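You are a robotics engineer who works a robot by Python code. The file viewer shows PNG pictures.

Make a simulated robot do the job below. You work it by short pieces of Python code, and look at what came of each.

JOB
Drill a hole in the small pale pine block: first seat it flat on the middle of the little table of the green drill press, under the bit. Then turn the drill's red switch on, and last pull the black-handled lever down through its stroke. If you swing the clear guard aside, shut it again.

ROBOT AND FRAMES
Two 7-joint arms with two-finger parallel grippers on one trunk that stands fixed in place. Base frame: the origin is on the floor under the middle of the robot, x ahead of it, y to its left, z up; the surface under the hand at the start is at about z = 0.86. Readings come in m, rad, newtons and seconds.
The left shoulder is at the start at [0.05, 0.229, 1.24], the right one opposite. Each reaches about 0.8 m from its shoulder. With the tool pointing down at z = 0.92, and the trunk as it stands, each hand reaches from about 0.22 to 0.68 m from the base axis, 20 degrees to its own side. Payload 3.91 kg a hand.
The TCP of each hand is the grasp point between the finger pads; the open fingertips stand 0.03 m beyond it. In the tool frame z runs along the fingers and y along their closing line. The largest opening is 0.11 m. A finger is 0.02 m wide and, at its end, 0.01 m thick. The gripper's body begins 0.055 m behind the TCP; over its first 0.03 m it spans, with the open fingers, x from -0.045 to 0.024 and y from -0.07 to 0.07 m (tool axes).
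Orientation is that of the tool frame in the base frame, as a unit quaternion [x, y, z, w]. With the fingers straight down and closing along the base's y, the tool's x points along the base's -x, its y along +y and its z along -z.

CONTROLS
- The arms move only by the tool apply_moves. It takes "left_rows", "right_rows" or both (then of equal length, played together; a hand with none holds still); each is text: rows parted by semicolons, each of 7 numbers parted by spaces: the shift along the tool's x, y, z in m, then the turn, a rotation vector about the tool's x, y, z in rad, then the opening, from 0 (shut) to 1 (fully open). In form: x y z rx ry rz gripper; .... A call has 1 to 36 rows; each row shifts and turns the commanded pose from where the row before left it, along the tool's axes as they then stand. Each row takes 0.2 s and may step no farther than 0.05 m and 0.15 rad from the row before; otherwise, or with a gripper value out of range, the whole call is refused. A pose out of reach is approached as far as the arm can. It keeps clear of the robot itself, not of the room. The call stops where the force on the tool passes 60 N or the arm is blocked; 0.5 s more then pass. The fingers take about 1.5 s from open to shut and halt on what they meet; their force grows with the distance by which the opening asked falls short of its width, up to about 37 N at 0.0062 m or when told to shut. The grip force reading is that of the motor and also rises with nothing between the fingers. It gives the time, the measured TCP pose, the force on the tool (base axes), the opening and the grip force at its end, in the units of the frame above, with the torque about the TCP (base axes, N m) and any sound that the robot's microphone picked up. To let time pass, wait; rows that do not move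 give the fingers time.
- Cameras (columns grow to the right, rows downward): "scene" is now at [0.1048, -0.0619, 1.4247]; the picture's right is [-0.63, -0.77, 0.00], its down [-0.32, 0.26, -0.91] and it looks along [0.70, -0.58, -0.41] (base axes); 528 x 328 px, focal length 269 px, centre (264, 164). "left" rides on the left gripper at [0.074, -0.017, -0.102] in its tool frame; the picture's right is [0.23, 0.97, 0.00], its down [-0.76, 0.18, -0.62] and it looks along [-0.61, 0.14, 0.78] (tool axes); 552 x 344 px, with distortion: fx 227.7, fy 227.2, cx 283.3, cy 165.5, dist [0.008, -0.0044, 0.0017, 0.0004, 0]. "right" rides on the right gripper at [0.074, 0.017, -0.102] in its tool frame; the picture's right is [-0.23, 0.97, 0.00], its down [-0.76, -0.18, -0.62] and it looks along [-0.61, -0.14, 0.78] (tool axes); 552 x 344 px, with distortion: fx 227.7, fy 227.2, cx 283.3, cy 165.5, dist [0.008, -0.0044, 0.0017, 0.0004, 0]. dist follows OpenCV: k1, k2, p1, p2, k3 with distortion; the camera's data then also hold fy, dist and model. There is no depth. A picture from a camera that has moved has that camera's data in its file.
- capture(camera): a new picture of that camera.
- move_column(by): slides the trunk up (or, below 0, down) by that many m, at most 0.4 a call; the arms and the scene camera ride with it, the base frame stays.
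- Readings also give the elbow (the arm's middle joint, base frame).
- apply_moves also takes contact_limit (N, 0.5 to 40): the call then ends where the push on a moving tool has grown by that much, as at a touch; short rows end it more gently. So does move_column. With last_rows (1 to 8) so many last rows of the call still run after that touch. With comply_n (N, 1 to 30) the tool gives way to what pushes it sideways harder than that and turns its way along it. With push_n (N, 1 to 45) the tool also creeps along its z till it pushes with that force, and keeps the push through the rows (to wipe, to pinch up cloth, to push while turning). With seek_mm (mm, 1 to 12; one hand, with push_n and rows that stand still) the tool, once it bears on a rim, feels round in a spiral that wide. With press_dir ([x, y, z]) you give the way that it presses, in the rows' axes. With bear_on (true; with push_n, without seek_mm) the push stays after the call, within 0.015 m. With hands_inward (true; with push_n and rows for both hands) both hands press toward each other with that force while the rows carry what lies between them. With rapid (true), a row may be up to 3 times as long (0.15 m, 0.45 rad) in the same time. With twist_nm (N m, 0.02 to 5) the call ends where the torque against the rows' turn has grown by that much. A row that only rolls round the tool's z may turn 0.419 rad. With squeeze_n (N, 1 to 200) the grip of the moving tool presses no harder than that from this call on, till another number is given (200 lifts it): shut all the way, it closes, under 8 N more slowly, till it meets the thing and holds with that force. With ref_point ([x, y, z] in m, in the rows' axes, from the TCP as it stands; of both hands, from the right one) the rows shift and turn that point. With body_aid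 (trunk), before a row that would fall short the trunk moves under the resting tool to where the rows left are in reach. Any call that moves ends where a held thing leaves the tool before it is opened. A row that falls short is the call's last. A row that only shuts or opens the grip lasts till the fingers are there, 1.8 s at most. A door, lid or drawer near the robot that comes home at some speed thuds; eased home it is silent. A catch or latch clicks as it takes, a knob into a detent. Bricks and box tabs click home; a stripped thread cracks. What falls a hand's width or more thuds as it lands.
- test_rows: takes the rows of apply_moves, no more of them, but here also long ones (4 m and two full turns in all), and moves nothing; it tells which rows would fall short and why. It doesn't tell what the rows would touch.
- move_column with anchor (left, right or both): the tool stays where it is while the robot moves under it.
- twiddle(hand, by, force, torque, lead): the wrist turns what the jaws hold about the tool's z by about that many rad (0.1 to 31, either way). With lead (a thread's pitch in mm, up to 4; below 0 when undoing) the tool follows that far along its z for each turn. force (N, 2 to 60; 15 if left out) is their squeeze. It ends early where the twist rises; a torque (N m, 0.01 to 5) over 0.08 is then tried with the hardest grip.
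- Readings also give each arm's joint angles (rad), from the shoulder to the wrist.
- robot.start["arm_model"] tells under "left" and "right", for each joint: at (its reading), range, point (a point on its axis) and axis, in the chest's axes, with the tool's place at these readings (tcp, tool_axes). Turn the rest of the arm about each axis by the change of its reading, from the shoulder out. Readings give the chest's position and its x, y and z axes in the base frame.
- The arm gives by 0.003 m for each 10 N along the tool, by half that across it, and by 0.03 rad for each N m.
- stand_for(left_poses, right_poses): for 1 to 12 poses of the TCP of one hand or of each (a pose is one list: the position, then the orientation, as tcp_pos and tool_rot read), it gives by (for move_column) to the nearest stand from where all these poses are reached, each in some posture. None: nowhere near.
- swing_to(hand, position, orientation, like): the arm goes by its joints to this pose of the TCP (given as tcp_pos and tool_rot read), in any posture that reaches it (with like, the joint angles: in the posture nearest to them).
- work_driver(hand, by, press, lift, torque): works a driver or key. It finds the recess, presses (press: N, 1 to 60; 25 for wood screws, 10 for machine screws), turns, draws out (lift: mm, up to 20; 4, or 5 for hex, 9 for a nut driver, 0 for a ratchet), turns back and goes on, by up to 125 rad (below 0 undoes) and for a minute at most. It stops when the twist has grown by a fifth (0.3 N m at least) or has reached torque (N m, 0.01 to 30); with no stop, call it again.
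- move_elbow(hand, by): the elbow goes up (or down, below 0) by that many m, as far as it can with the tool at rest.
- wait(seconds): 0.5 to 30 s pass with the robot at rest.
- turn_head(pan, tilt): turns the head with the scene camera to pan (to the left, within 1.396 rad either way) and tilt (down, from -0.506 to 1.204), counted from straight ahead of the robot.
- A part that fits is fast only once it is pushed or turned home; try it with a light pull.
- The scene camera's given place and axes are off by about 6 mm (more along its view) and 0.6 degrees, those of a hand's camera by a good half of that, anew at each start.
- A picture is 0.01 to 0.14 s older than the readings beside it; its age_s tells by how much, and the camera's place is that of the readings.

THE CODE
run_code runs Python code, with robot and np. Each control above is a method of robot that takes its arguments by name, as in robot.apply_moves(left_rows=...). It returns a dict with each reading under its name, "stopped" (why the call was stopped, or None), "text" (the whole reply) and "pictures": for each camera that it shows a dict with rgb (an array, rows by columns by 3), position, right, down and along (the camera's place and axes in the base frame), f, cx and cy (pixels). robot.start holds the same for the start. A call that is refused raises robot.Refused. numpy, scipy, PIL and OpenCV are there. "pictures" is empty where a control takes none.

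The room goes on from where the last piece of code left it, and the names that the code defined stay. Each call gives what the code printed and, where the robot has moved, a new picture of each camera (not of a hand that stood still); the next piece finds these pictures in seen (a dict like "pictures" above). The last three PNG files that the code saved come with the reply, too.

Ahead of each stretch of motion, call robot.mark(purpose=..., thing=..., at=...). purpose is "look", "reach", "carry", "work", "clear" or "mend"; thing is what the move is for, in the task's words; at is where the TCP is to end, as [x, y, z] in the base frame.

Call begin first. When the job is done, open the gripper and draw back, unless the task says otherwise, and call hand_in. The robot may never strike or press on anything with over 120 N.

Request:
begin()

```text
The code runs in /workdir/runs/start0.
time_s: 0.0
left_tcp_pos: [0.2852, -0.0367, 1.4766]
left_tool_rot: [0.0, 1.0, -0.001, 0.001]
left_ft_force: [0.6, 0.2, 0.6]
left_ft_torque: [0.01, -0.01, -0.01]
left_gripper_width: 0.1099
left_grip_force: 0.1
left_joint angles: [2.733, -0.017, -1.752, 0.995, -0.443, 2.011, -1.967]
left_elbow: [0.1755, 0.2041, 1.5217]
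right_tcp_pos: [0.3286, -0.4266, 1.4771]
right_tool_rot: [0.001, 1.0, -0.001, 0.001]
right_ft_force: [0.0, -0.4, 0.1]
right_ft_torque: [0.01, 0.0, 0.01]
right_gripper_width: 0.1099
right_grip_force: 0.1
right_joint angles: [2.742, -0.117, 1.913, 1.056, 0.461, 2.011, 2.152]
right_elbow: [0.1764, -0.2107, 1.5243]
trunk travel left (down, up): [-0.46, 0.043]
chest position: [-0.0012, -0.0007, 1.24]
chest axes: [[1.0, 0.0, 0.0], [0.0, 1.0, 0.0], [0.0, 0.0, 1.0]]
head pan, tilt: [-0.688, 0.422]
at 0 s; pictures: scene, right, left
```

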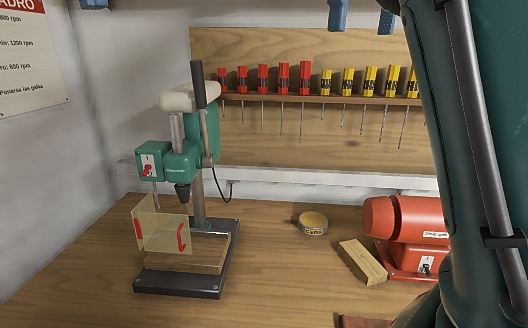

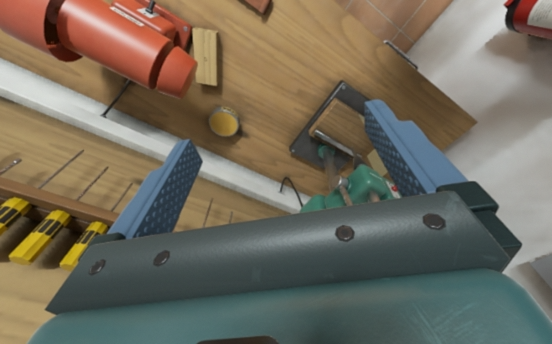

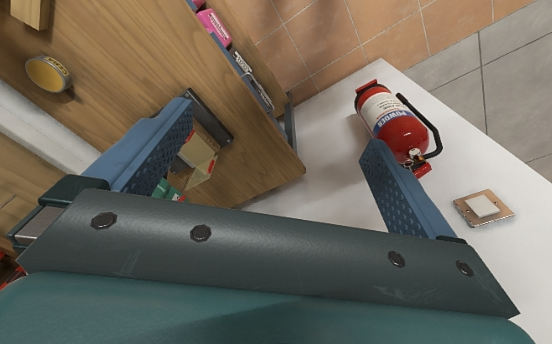

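```python
from PIL import Image
import pprint
print(robot.start.keys())
for k,v in robot.start['pictures'].items():
    print(k,{a:(b if a!='rgb' else b.shape) for a,b in v.items()})
pprint.pprint(robot.start['arm_model'])
def save(p,name,box=None,s=3):
    im=Image.fromarray(p['rgb'].astype(np.uint8))
    if box: im=im.crop(box)
    im=im.resize((int(im.width*s),int(im.height*s)),Image.LANCZOS); im.save(name)
P0=robot.start['pictures']
save(P0['scene'],'a.png',s=3)
save(P0['scene'],'b.png',box=(110,50,270,310),s=5)
save(P0['right'],'c.png',s=3)
```

```text
dict_keys(['stopped', 'text', 'time_s', 'left_tcp_pos', 'left_tool_rot', 'left_ft_force', 'left_ft_torque', 'left_gripper_width', 'left_grip_force', 'left_joint angles', 'left_elbow', 'right_tcp_pos', 'right_tool_rot', 'right_ft_force', 'right_ft_torque', 'right_gripper_width', 'right_grip_force', 'right_joint angles', 'right_elbow', 'trunk travel left (down, up)', 'chest position', 'chest axes', 'head pan, tilt', 'pictures', 'arm_model'])
scene {'position': array([ 0.1048, -0.0619,  1.4247]), 'right': array([-0.6345, -0.773 ,  0.    ]), 'down': array([-0.3174,  0.2605, -0.9118]), 'along': array([ 0.7048, -0.5785, -0.4106]), 'f': 269.1, 'cx': 264.0, 'cy': 164.0, 'age_s': 0.084, 'rgb': (328, 528, 3)}
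right {'position': array([ 0.2543, -0.4093,  1.5786]), 'right': array([ 0.2256,  0.9743, -0.0017]), 'down': array([ 0.7618, -0.1753,  0.6236]), 'along': array([ 0.6072, -0.142 , -0.7817]), 'f': 227.7, 'cx': 283.3, 'cy': 165.5, 'fy': 227.2, 'dist': array([ 0.008 , -0.0044,  0.0017,  0.0004,  0.    ]), 'model': 'radial', 'age_s': 0.091, 'rgb': (344, 552, 3)}
left {'position': array([ 0.2118, -0.0552,  1.5781]), 'right': array([-2.286e-01,  9.735e-01, -5.000e-04]), 'down': array([0.76  , 0.1787, 0.6248]), 'along': array([ 0.6084,  0.1425, -0.7807]), 'f': 227.7, 'cx': 283.3, 'cy': 165.5, 'fy': 227.2, 'dist': array([ 0.008 , -0.0044,  0.0017,  0.0004,  0.    ]), 'model': 'radial', 'age_s': 0.112, 'rgb': (344, 552, 3)}
{'left': {'at': [2.73319,
                 -0.01676,
                 -1.75161,
                 0.99571,
                 -0.44384,
                 2.00992,
                 -1.96664],
          'axis': [[0.0, -1.0, 0.0],
                   [-0.9177, 0.0, 0.3972],
                   [-0.3972, 0.0167, -0.9176],
                   [0.904, 0.1797, -0.388],
                   [-0.349, 0.8344, -0.4265],
                   [0.9225, 0.386, 0.0004],
                   [-0.001, 0.0012, 1.0]],
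          'point': [[0.05, 0.1646, 0.0],
                    [0.05, 0.229, 0.0],
                    [0.0869, 0.2274, 0.0853],
                    [0.1763, 0.2041, 0.2827],
                    [0.2147, 0.1345, 0.34],
                    [0.2859, -0.0358, 0.427],
                    [0.286, -0.0358, 0.372]],
          'range': [[-1.15192, 2.96706],
                    [-0.40143, 2.56563],
                    [-2.56563, 2.56563],
                    [0.03491, 2.51327],
                    [-2.86234, 2.86234],
                    [-2.00713, 2.00713],
                    [-3.00197, 3.00197]],
          'slides': [False, False, False, False, False, False, False],
          'tcp': [0.2861, -0.036, 0.237],
          'tool_axes': [[-1.0, -0.0005, -0.001],
                        [-0.0005, 1.0, -0.0012],
                        [0.001, -0.0012, -1.0]]},
 'right': {'at': [2.74209,
                  -0.11746,
                  1.9134,
                  1.05592,
                  0.46112,
                  2.00992,
                  2.15199],
           'axis': [[0.0, -1.0, 0.0],
                    [0.9213, 0.0, -0.389],
                    [0.3863, 0.1172, 0.9149],
                    [0.8524, 0.3336, -0.4026],
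                    [0.4969, -0.7564, 0.4254],
                    [0.8358, 0.5491, 0.0],
                    [0.0002, -0.0002, -1.0]],
           'point': [[0.05, -0.1646, 0.0],
                     [0.05, -0.229, 0.0],
                     [0.0859, -0.2181, 0.0851],
                     [0.1768, -0.2114, 0.283],
                     [0.2278, -0.2727, 0.3401],
                     [0.3291, -0.427, 0.4269],
                     [0.3291, -0.427, 0.3719]],
           'range': [[-1.15192, 2.96706],
                     [-0.40143, 2.56563],
                     [-2.56563, 2.56563],
                     [0.03491, 2.51327],
                     [-2.86234, 2.86234],
                     [-2.00713, 2.00713],
                     [-3.00197, 3.00197]],
           'slides': [False, False, False, False, False, False, False],
           'tcp': [0.3292, -0.4271, 0.2369],
           'tool_axes': [[-1.0, -0.0001, -0.0002],
                         [-0.0001, 1.0, -0.0002],
                         [0.0002, -0.0002, -1.0]]}}
at 0 s; pictures: a.png, b.png, c.png
```

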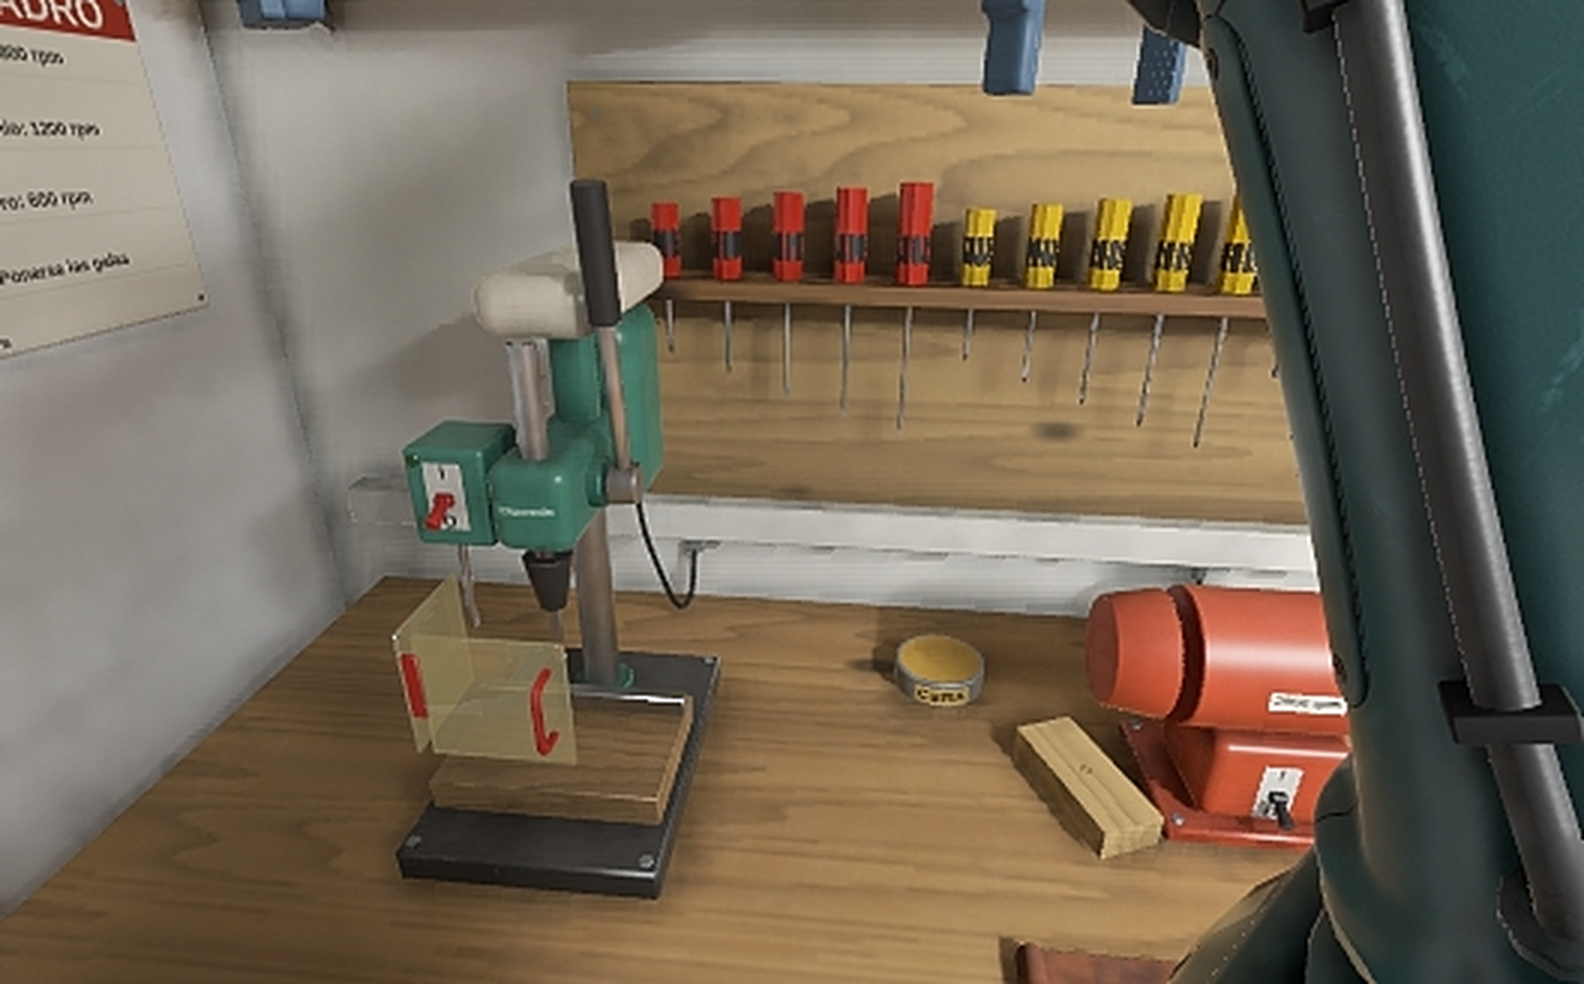

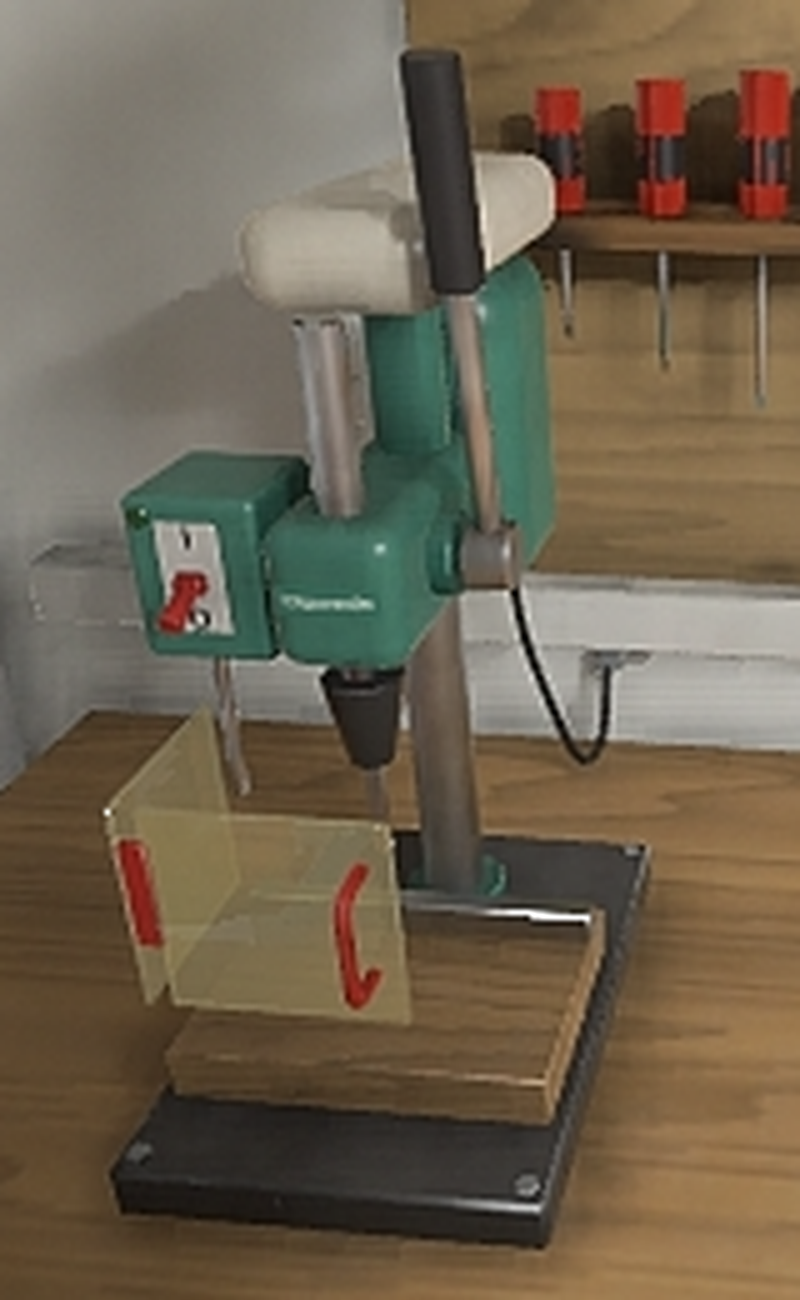

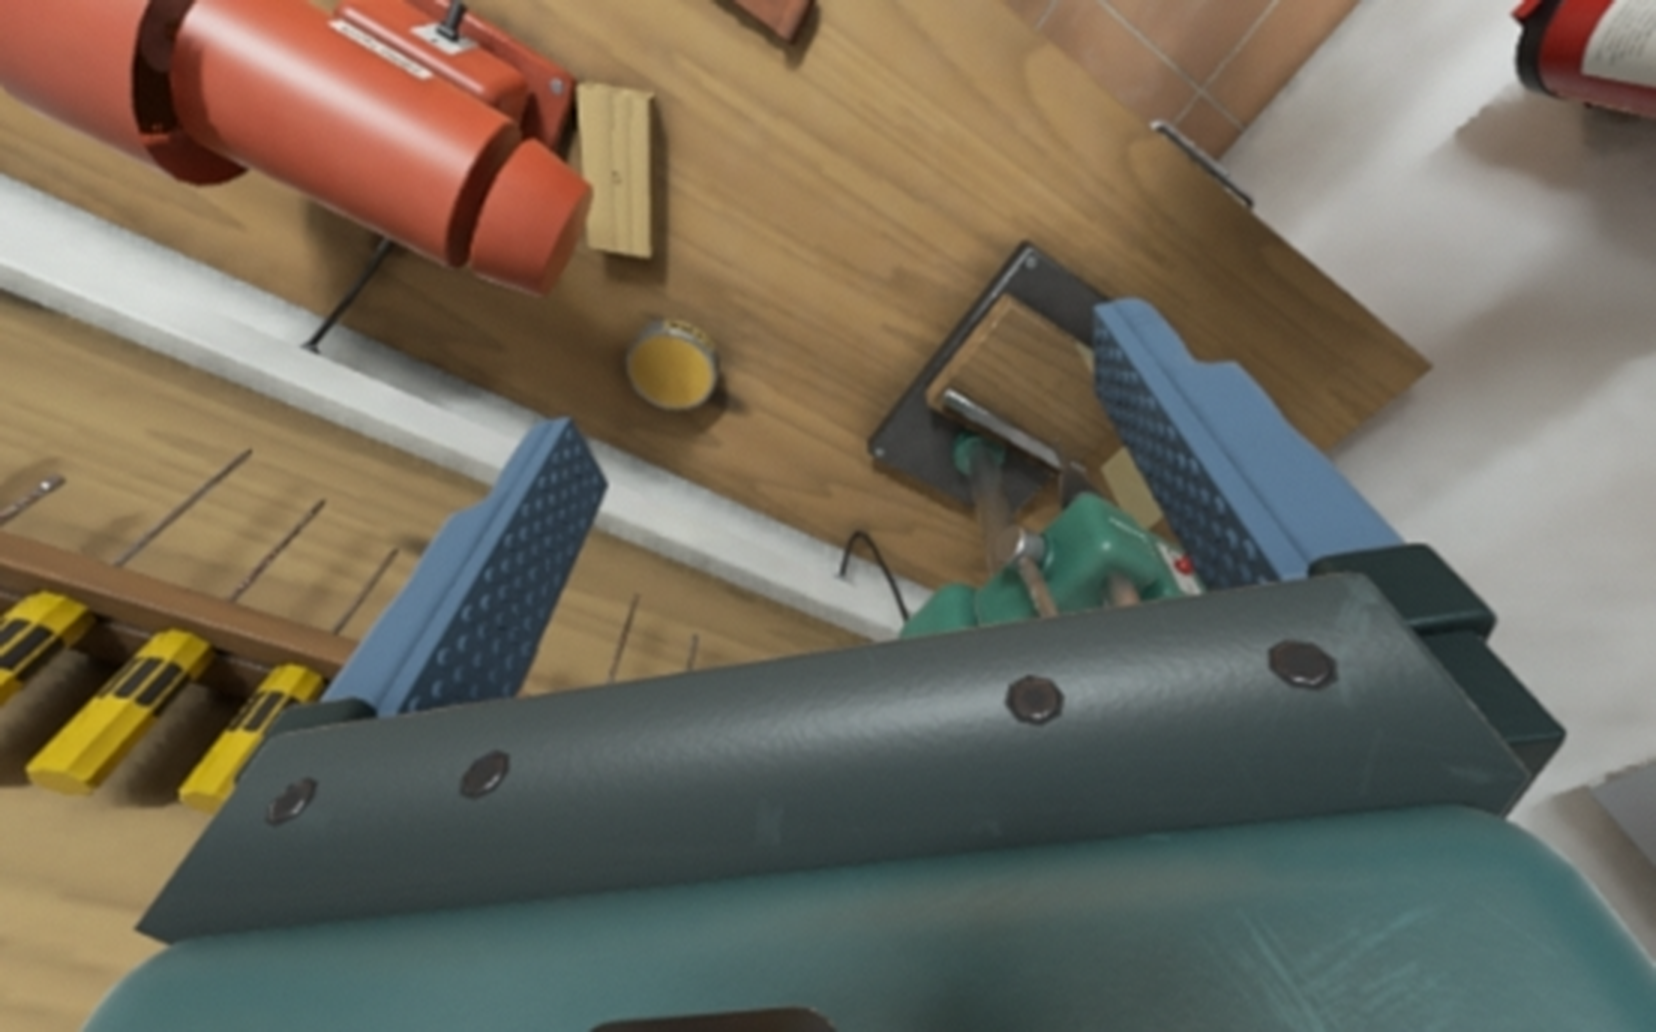

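```python
import cv2
from scipy.spatial.transform import Rotation as R
def cap(cam,n=6):
    ps=[robot.capture(camera=cam)['pictures'][cam] for _ in range(n)]
    p=dict(ps[-1]); p['rgb']=np.mean([q['rgb'].astype(float) for q in ps],0); return p
S0=cap('scene');R0=cap('right');L0=cap('left')
from PIL import ImageDraw
def grid(p,name,box,s=6,step=10,pts=None,gamma=1.0):
    a=(np.clip(p['rgb']/255.,0,1)**gamma*255).astype(np.uint8)
    im=Image.fromarray(a).crop(box)
    im=im.resize((int(im.width*s),int(im.height*s)),Image.BICUBIC)
    d=ImageDraw.Draw(im)
    for u in range((box[0]//step+1)*step,box[2],step):
        x=(u-box[0]+.5)*s; d.line([(x,0),(x,8)],fill='cyan'); d.text((x+2,8),str(u),fill='cyan')
        for v in range((box[1]//step+1)*step,box[3],step):
            y=(v-box[1]+.5)*s; d.point([(x,y),(x+1,y),(x,y+1),(x-1,y),(x,y-1)],fill='cyan')
    for v in range((box[1]//step+1)*step,box[3],step):
        y=(v-box[1]+.5)*s; d.line([(0,y),(8,y)],fill='cyan'); d.text((10,y-5),str(v),fill='cyan')
    if pts is not None:
        for P in pts:
            u,v=proj(p,P); x=(u-box[0]+.5)*s;y=(v-box[1]+.5)*s
            d.ellipse([x-3,y-3,x+3,y+3],outline='magenta')
    im.save(name)
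def K(p): return np.array([[p['f'],0,p['cx']],[0,p.get('fy',p['f']),p['cy']],[0,0,1.]])
def ray(p,u,v):
    if 'dist' in p:
        x,y=cv2.undistortPoints(np.array([[[u,v]]],float),K(p),np.array(p['dist']))[0,0]
    else: x,y=(u-p['cx'])/p['f'],(v-p['cy'])/p['f']
    d=x*np.array(p['right'])+y*np.array(p['down'])+np.array(p['along'])
    return np.array(p['position']),d/np.linalg.norm(d)
def proj(p,P):
    d=np.array(P,float)-p['position']; c=np.array([d@p['right'],d@p['down'],d@p['along']])
    uv,_=cv2.projectPoints(c.reshape(1,3),np.zeros(3),np.zeros(3),K(p),np.array(p.get('dist',np.zeros(5)),float))
    return uv[0,0]
def onz(p,u,v,z):
    o,d=ray(p,u,v); return o+d*(z-o[2])/d[2]
def tri(*obs):
    A=np.zeros((3,3));b=np.zeros(3);rs=[ray(*o) for o in obs]
    for o,d in rs:
        M=np.eye(3)-np.outer(d,d);A+=M;b+=M@o
    X=np.linalg.solve(A,b)
    return X,[round(float(np.linalg.norm(np.cross(X-o,d))),4) for o,d in rs]
np.set_printoptions(precision=4,suppress=True)
grid(S0,'a.png',(120,170,260,310),s=9)
grid(R0,'b.png',(270,65,420,215),s=8)
grid(L0,'c.png',(140,70,260,210),s=9)
```

```text
at 0 s; pictures: a.png, b.png, c.png
```

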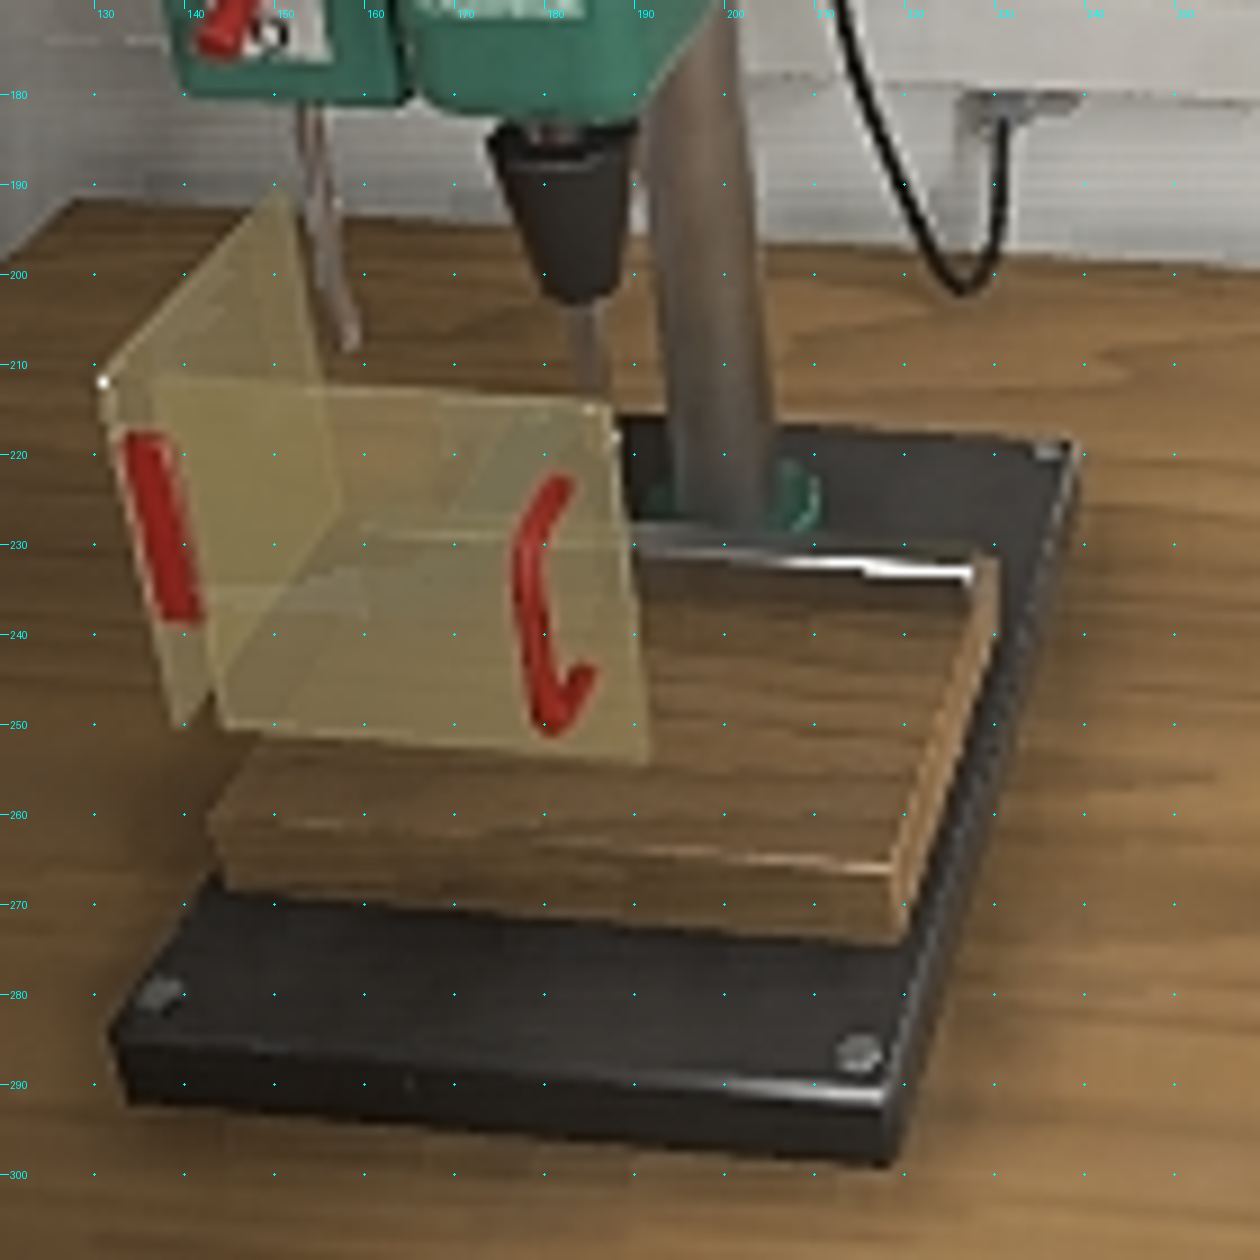

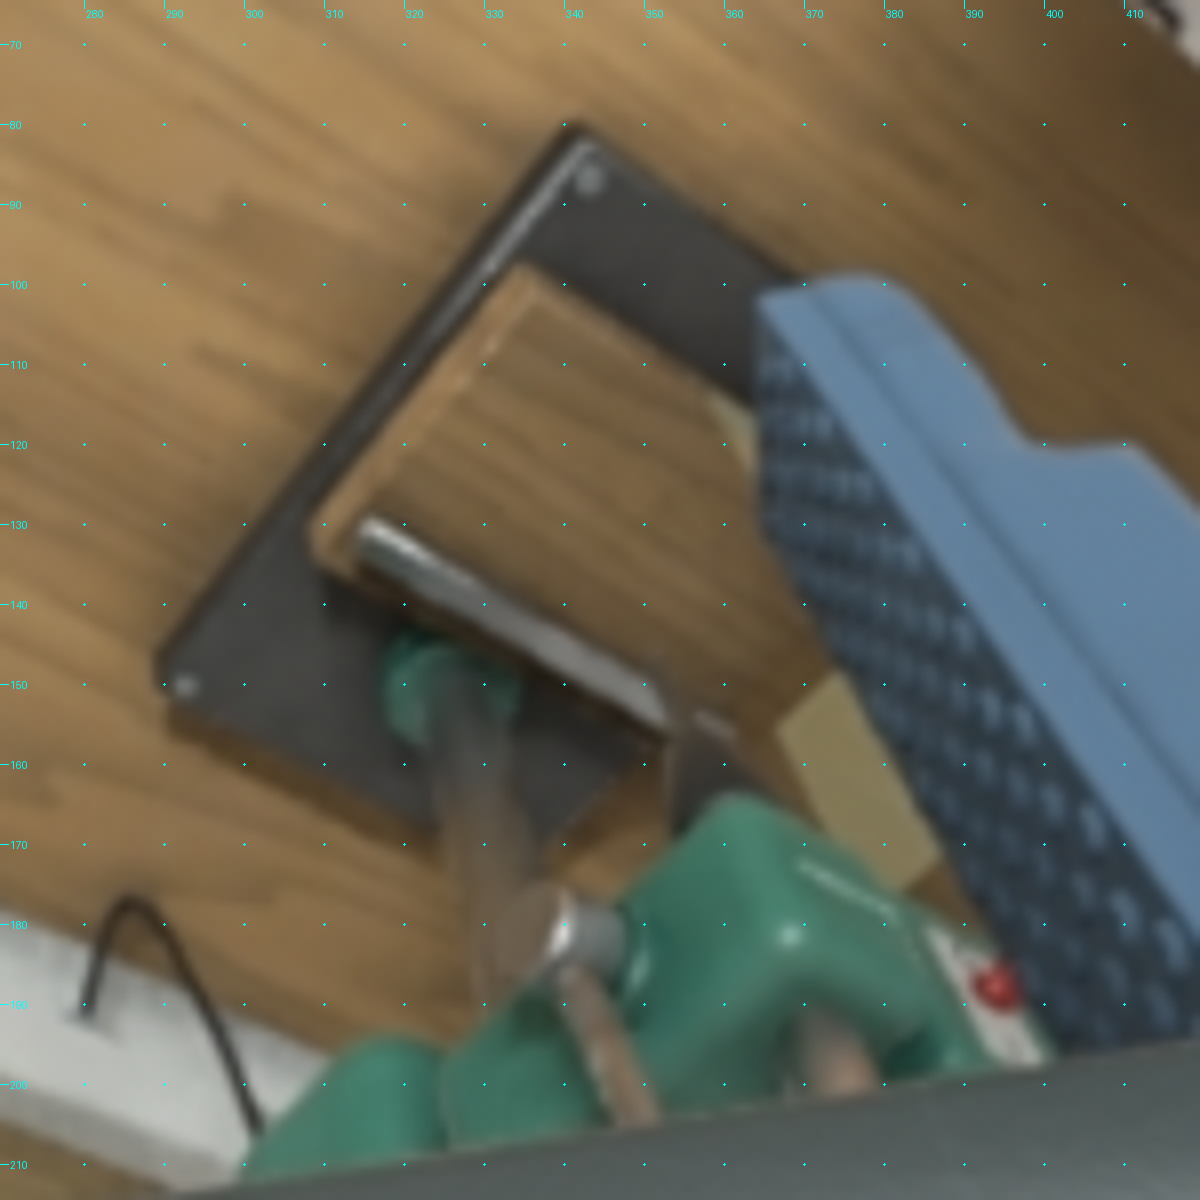

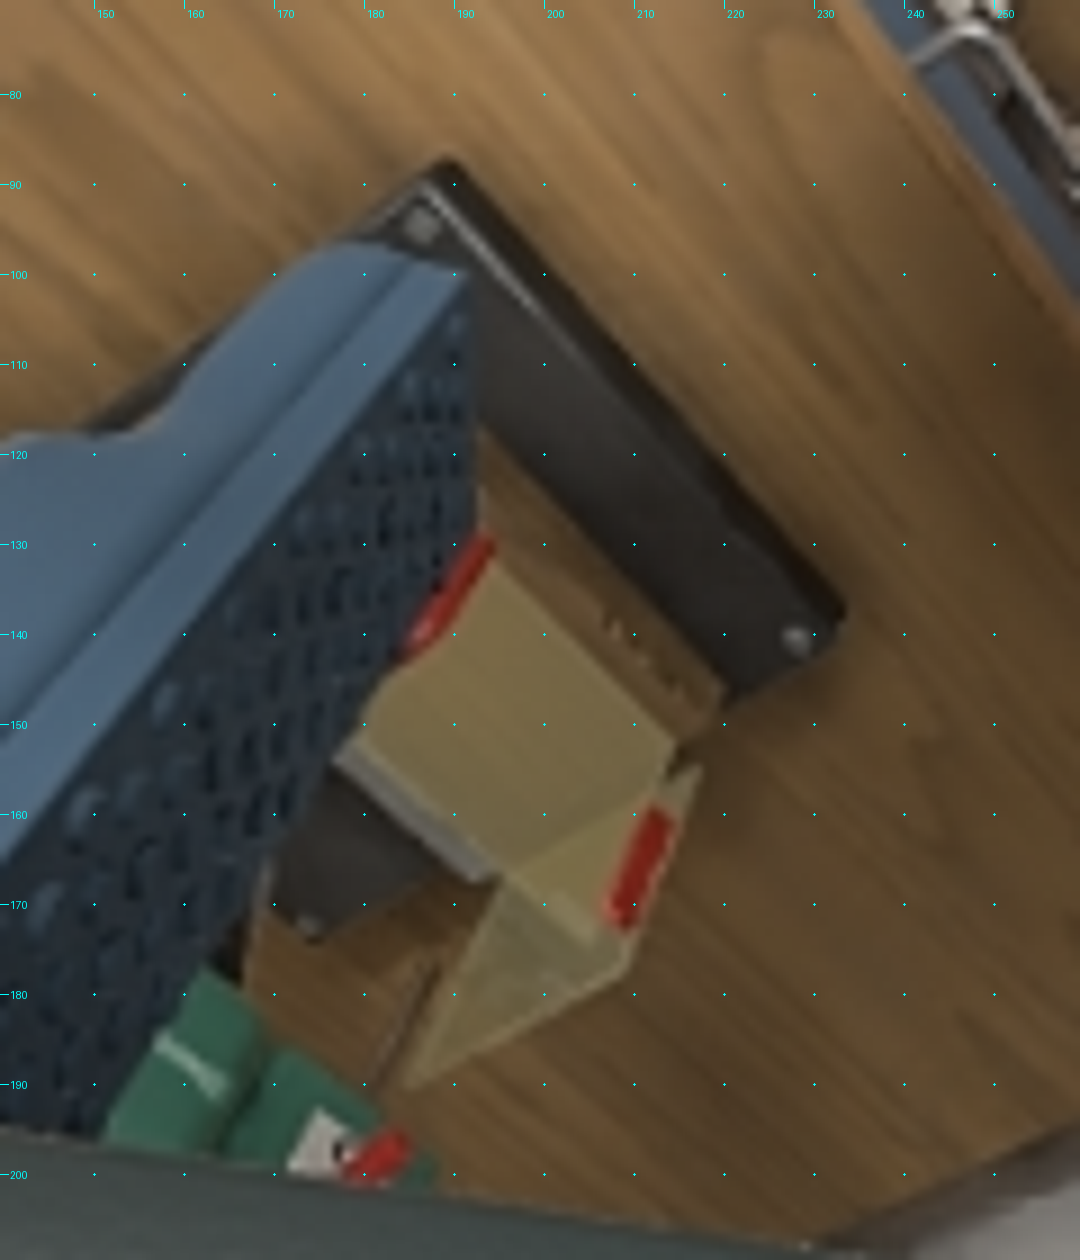

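```python
grid(S0,'a.png',(290,190,420,328),s=9)
grid(R0,'b.png',(160,0,280,145),s=9)
grid(S0,'c.png',(125,50,235,190),s=9)
print('screw FR',tri((S0,215,286.5),(R0,343.2,86.7),(L0,186.5,94.2)))
print('screw FL',tri((S0,137.3,279.8),(L0,228,140.3)))
print('screw BR',tri((S0,236,219.5),(R0,292.7,150.2)))
print('table top FR',tri((S0,219,266.3),(R0,337,101)))
print('fence R',tri((S0,227,233),(R0,315,130.3)))
print('guard bot R',tri((S0,191.7,254.5),(R0,357.5,113.5)))
print('switch',tri((S0,143.5,174.5),(R0,394,187.7),(L0,183.5,196.5)))
```

```text
screw FR (array([ 0.5437, -0.2823,  0.88  ]), [0.0119, 0.0085, 0.0066])
screw FL (array([ 0.6739, -0.1376,  0.8989]), [0.0085, 0.0085])
screw BR (array([ 0.7567, -0.4826,  0.8611]), [0.01, 0.01])
table top FR (array([ 0.5756, -0.3075,  0.8992]), [0.0074, 0.0074])
fence R (array([ 0.6594, -0.3879,  0.9111]), [0.01, 0.01])
guard bot R (array([ 0.6105, -0.2553,  0.9429]), [0.0088, 0.0088])
switch (array([ 0.7384, -0.2151,  1.1331]), [0.0089, 0.0029, 0.0086])
at 0 s; pictures: a.png, b.png, c.png
```

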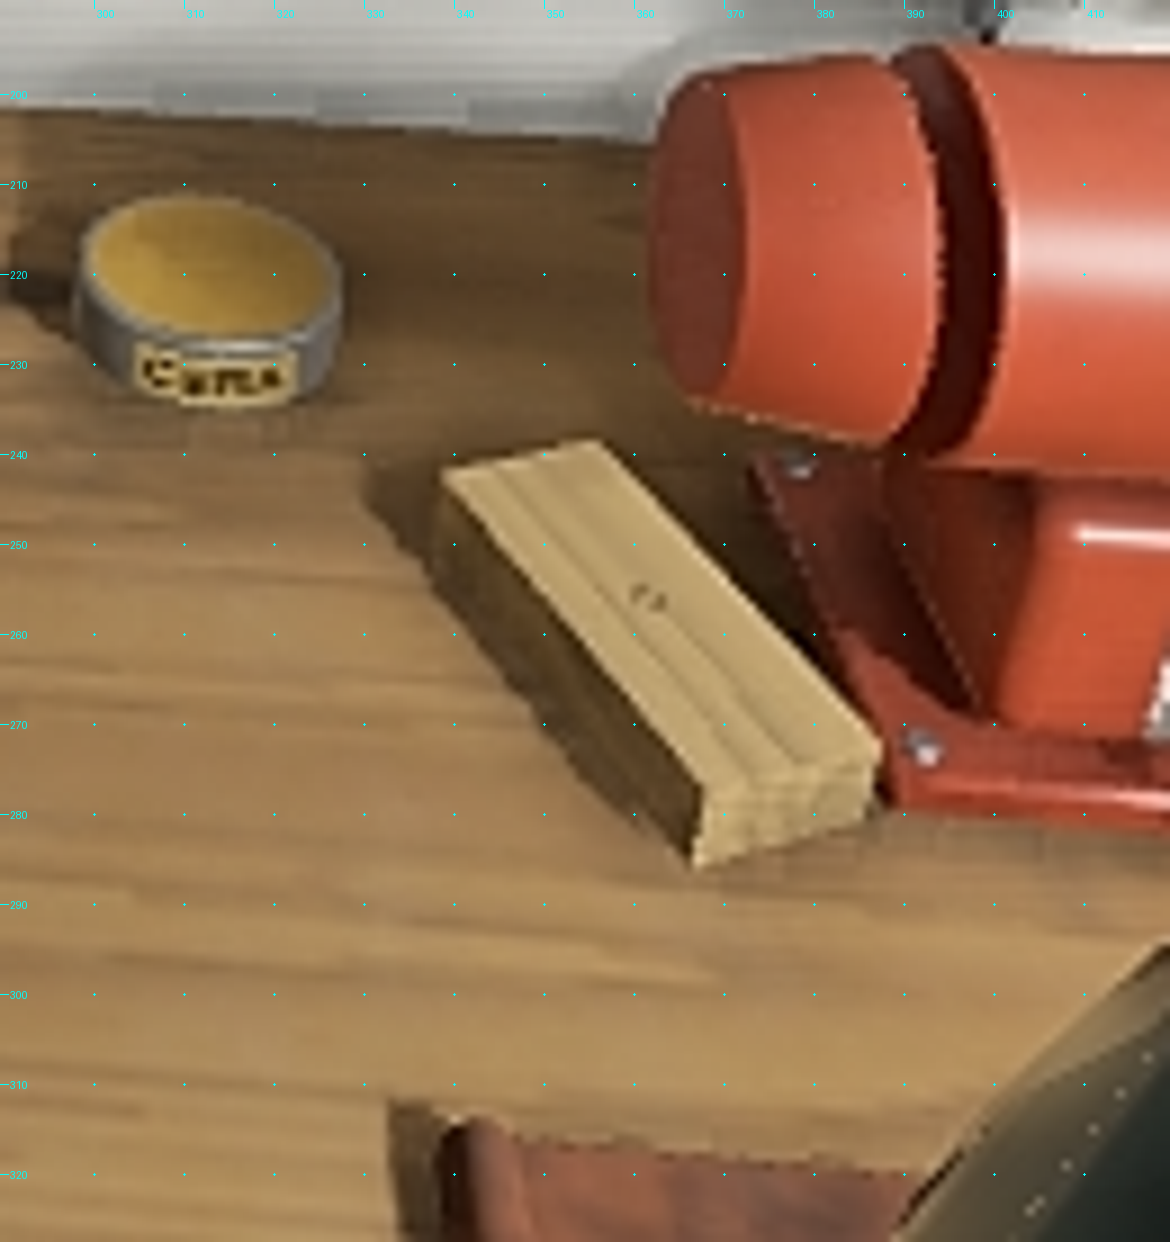

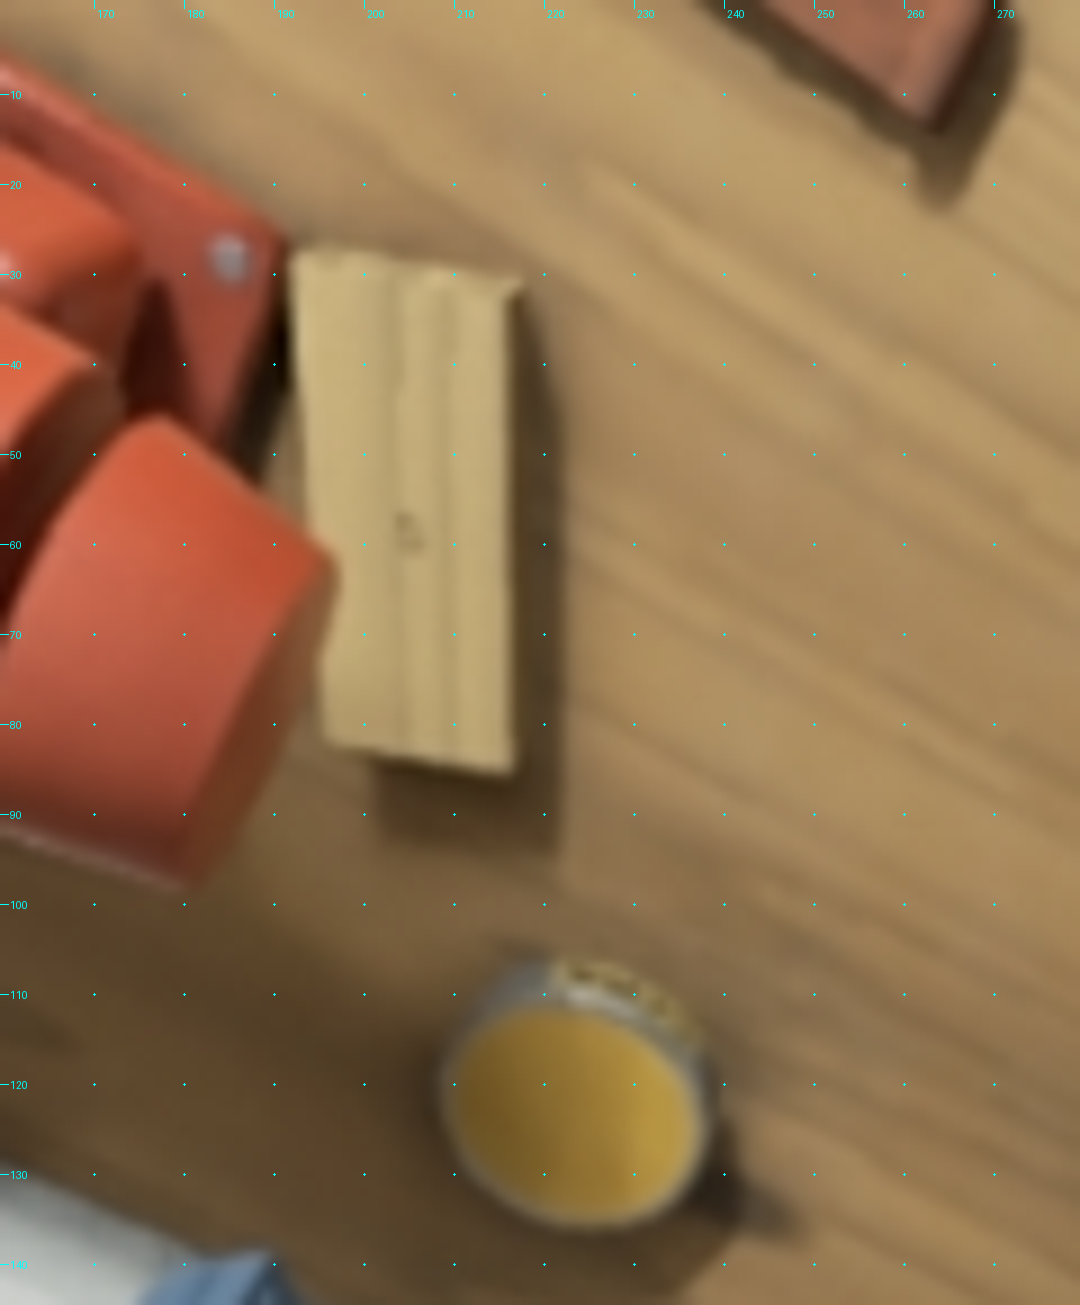

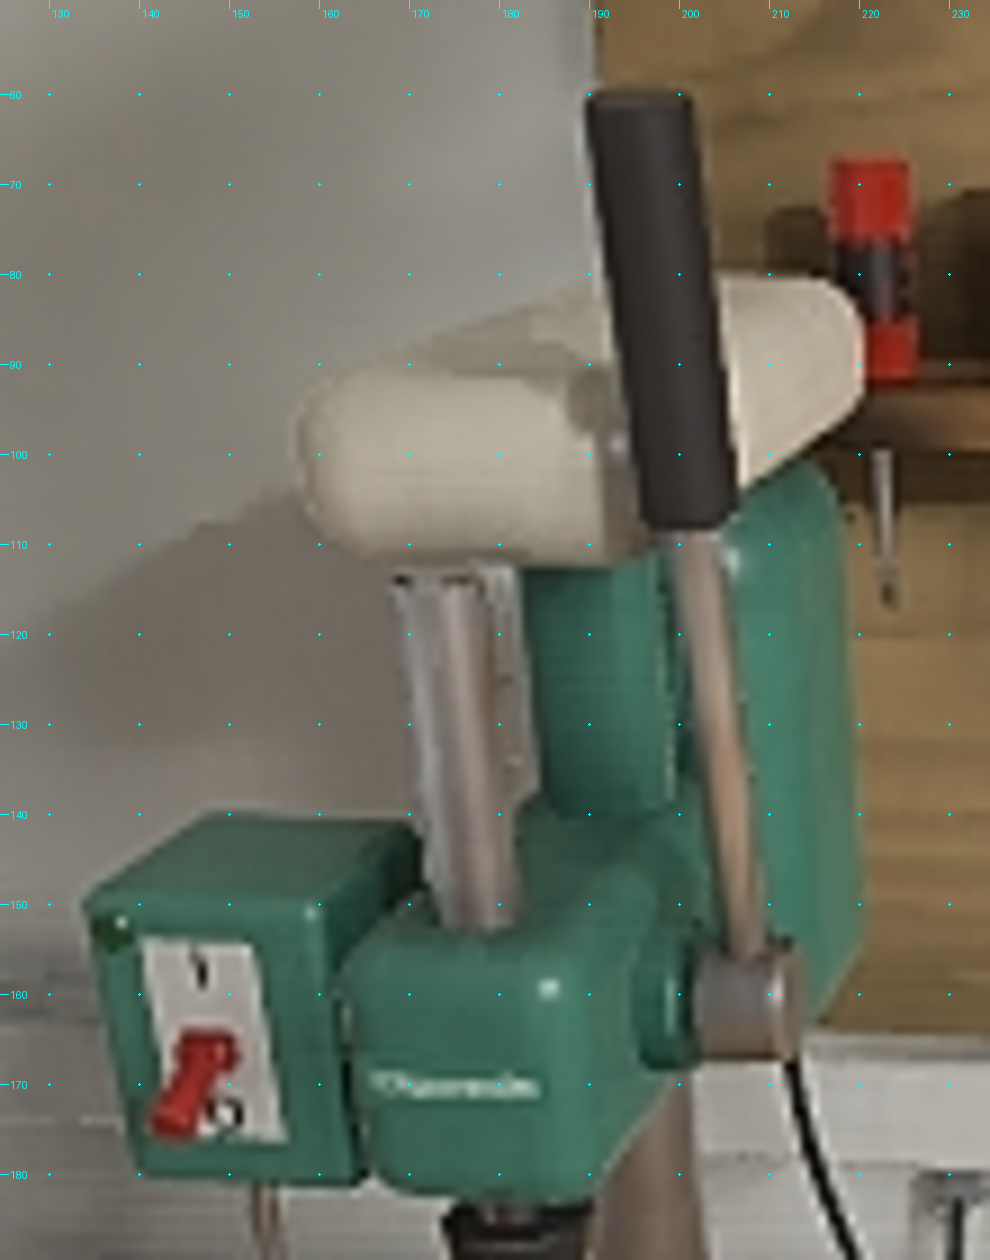

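```python
grid(L0,'a.png',(0,0,110,110),s=9)
grid(S0,'b.png',(60,0,420,70),s=4)
save(L0,'c.png',s=3)
for n,o in dict(farL=((S0,338.7,241.7),(R0,216.5,85.5)),farR=((S0,355.8,238.5),(R0,195.5,82)),nearL=((S0,367.8,277),(R0,215.7,33)),nearR=((S0,387.5,272.5),(R0,191.7,28.5)),mark=((S0,361.7,256),(R0,205,58.7)),tin=((S0,313,219),(R0,223.5,123.5)),gs=((S0,392.2,272.4),(R0,185,28.2))).items(): print(n,tri(*o))
```

```text
farL (array([ 0.4597, -0.6666,  0.8614]), [0.0113, 0.0113])
farR (array([ 0.4369, -0.7275,  0.8564]), [0.0125, 0.0125])
nearL (array([ 0.3246, -0.6089,  0.8651]), [0.0121, 0.0121])
nearR (array([ 0.3009, -0.6692,  0.8604]), [0.0127, 0.0127])
mark (array([ 0.379 , -0.6669,  0.8625]), [0.0119, 0.0119])
tin (array([ 0.5921, -0.6985,  0.8572]), [0.0112, 0.0112])
gs (array([ 0.2967, -0.6906,  0.8501]), [0.0128, 0.0128])
at 0 s; pictures: a.png, b.png, c.png
```

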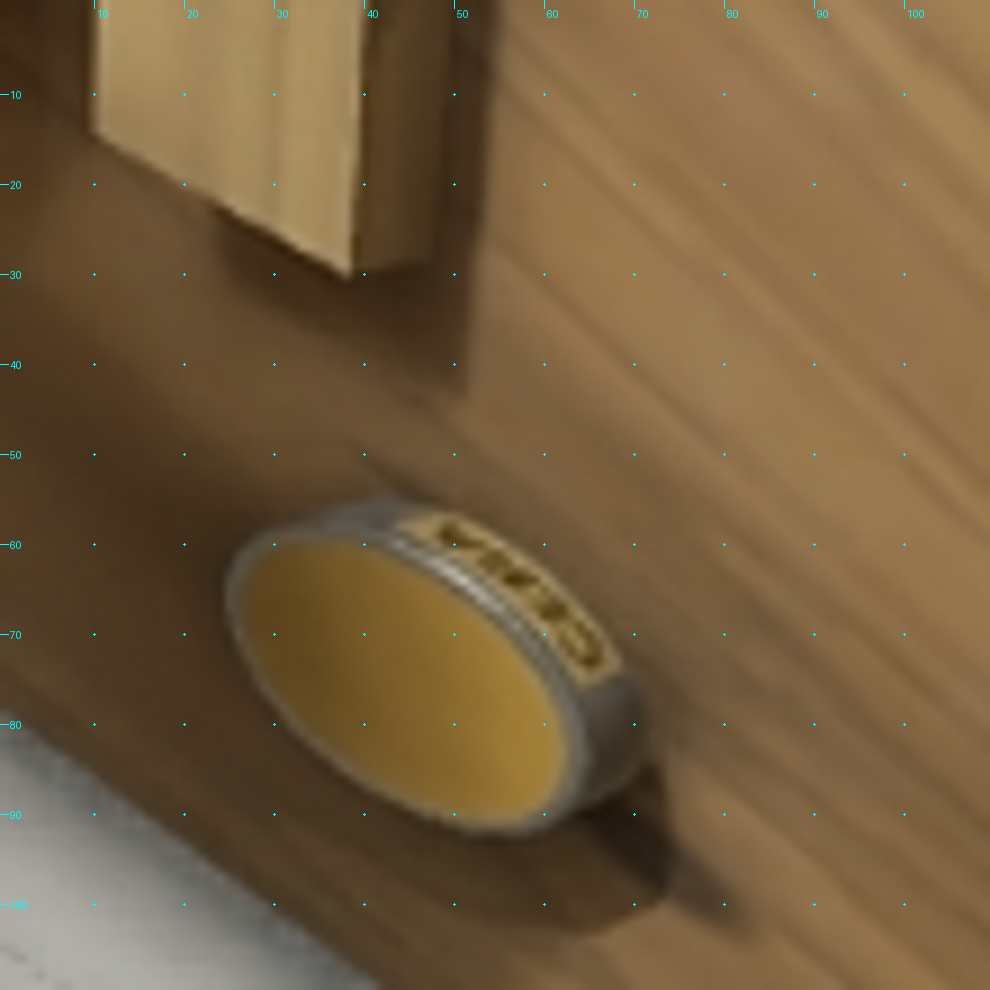

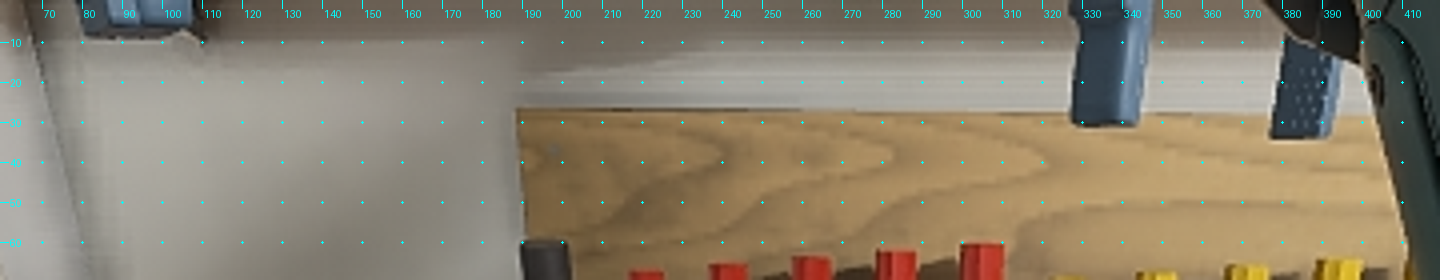

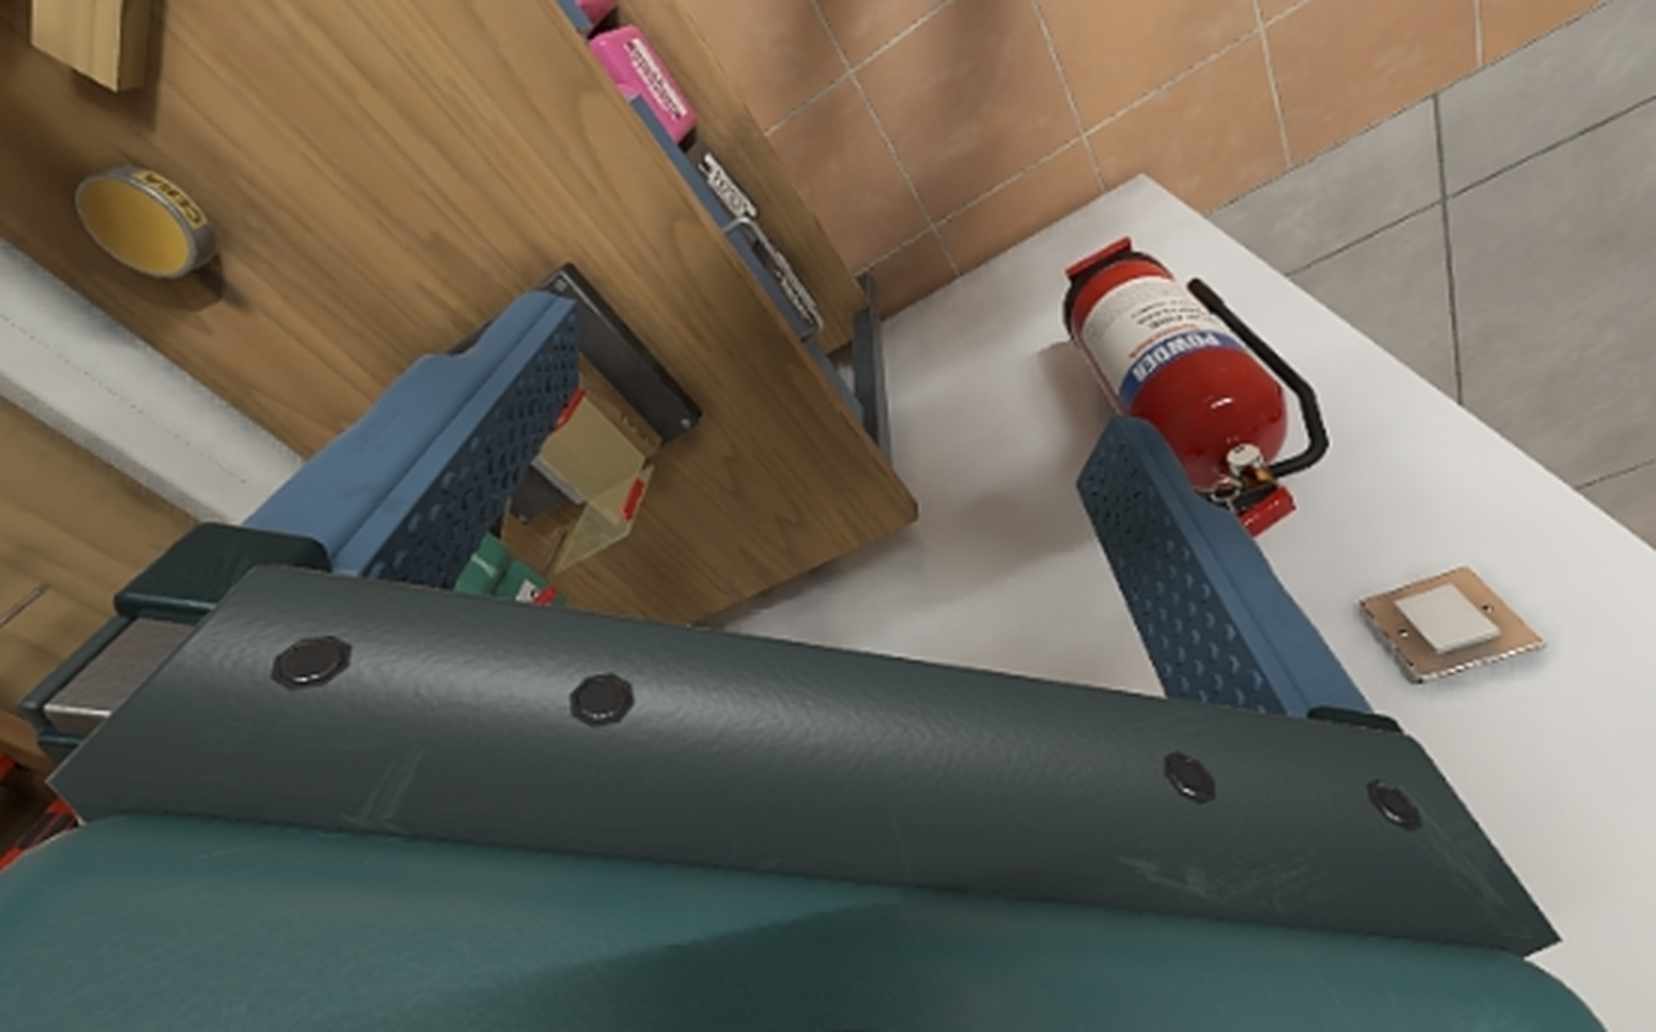

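```python
st=robot.start
def pose(r,h='right'): return np.array(r[h+'_tcp_pos']),R.from_quat(r[h+'_tool_rot'])
pr,Rr=pose(st);pl,Rl=pose(st,'left')
tips=lambda p,Q,w=0.11:[p+Q.apply([x,s*(w/2+t),0.03]) for x in(-.01,.01) for s in(-1,1) for t in(0,.01)]
grid(S0,'a.png',(315,0,405,50),s=12,pts=tips(pr,Rr))
grid(R0,'b.png',(160,80,420,180),s=5,pts=tips(pr,Rr))
grid(L0,'c.png',(160,80,420,180),s=5,pts=tips(pl,Rl))
for t in tips(pr,Rr): print(Rr.inv().apply(t-pr),proj(S0,t),proj(R0,t))
for t in tips(pl,Rl): print(Rl.inv().apply(t-pl),proj(S0,t),proj(L0,t))
```

```text
[-0.01  -0.055  0.03 ] [383.0164  26.1274] [212.1247 158.541 ]
[-0.01  -0.065  0.03 ] [386.4752  26.3509] [199.2908 161.0166]
[-0.01   0.055  0.03 ] [337.1148  23.1612] [368.9821 128.4214]
[-0.01   0.065  0.03 ] [332.0653  22.8349] [384.9072 125.3786]
[ 0.01  -0.055  0.03 ] [396.2505  25.5457] [199.7536 135.1754]
[ 0.01  -0.065  0.03 ] [399.6388  25.7859] [186.0145 138.0537]
[0.01  0.055 0.03 ] [350.9459  22.3343] [369.1181  99.7537]
[0.01  0.065 0.03 ] [345.9234  21.9782] [386.4696  96.1336]
[-0.01  -0.055  0.03 ] [79.3323 -2.8222] [199.3506 126.9241]
[-0.01  -0.065  0.03 ] [100.5607  -1.0833] [183.387  123.8071]
[-0.01   0.055  0.03 ] [-359.2906  -38.7524] [356.2526 157.6849]
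[-0.01   0.065  0.03 ] [-436.9565  -45.1145] [369.0635 160.2058]
[ 0.01  -0.055  0.03 ] [85.6792 -7.735 ] [199.5253  98.0579]
[ 0.01  -0.065  0.03 ] [108.8621  -5.602 ] [182.126   94.3444]
[0.01  0.055 0.03 ] [-441.9665  -56.2816] [368.9577 134.2737]
[0.01  0.065 0.03 ] [-546.2325  -65.8747] [382.6709 137.2074]
at 0 s; pictures: a.png, b.png, c.png
```

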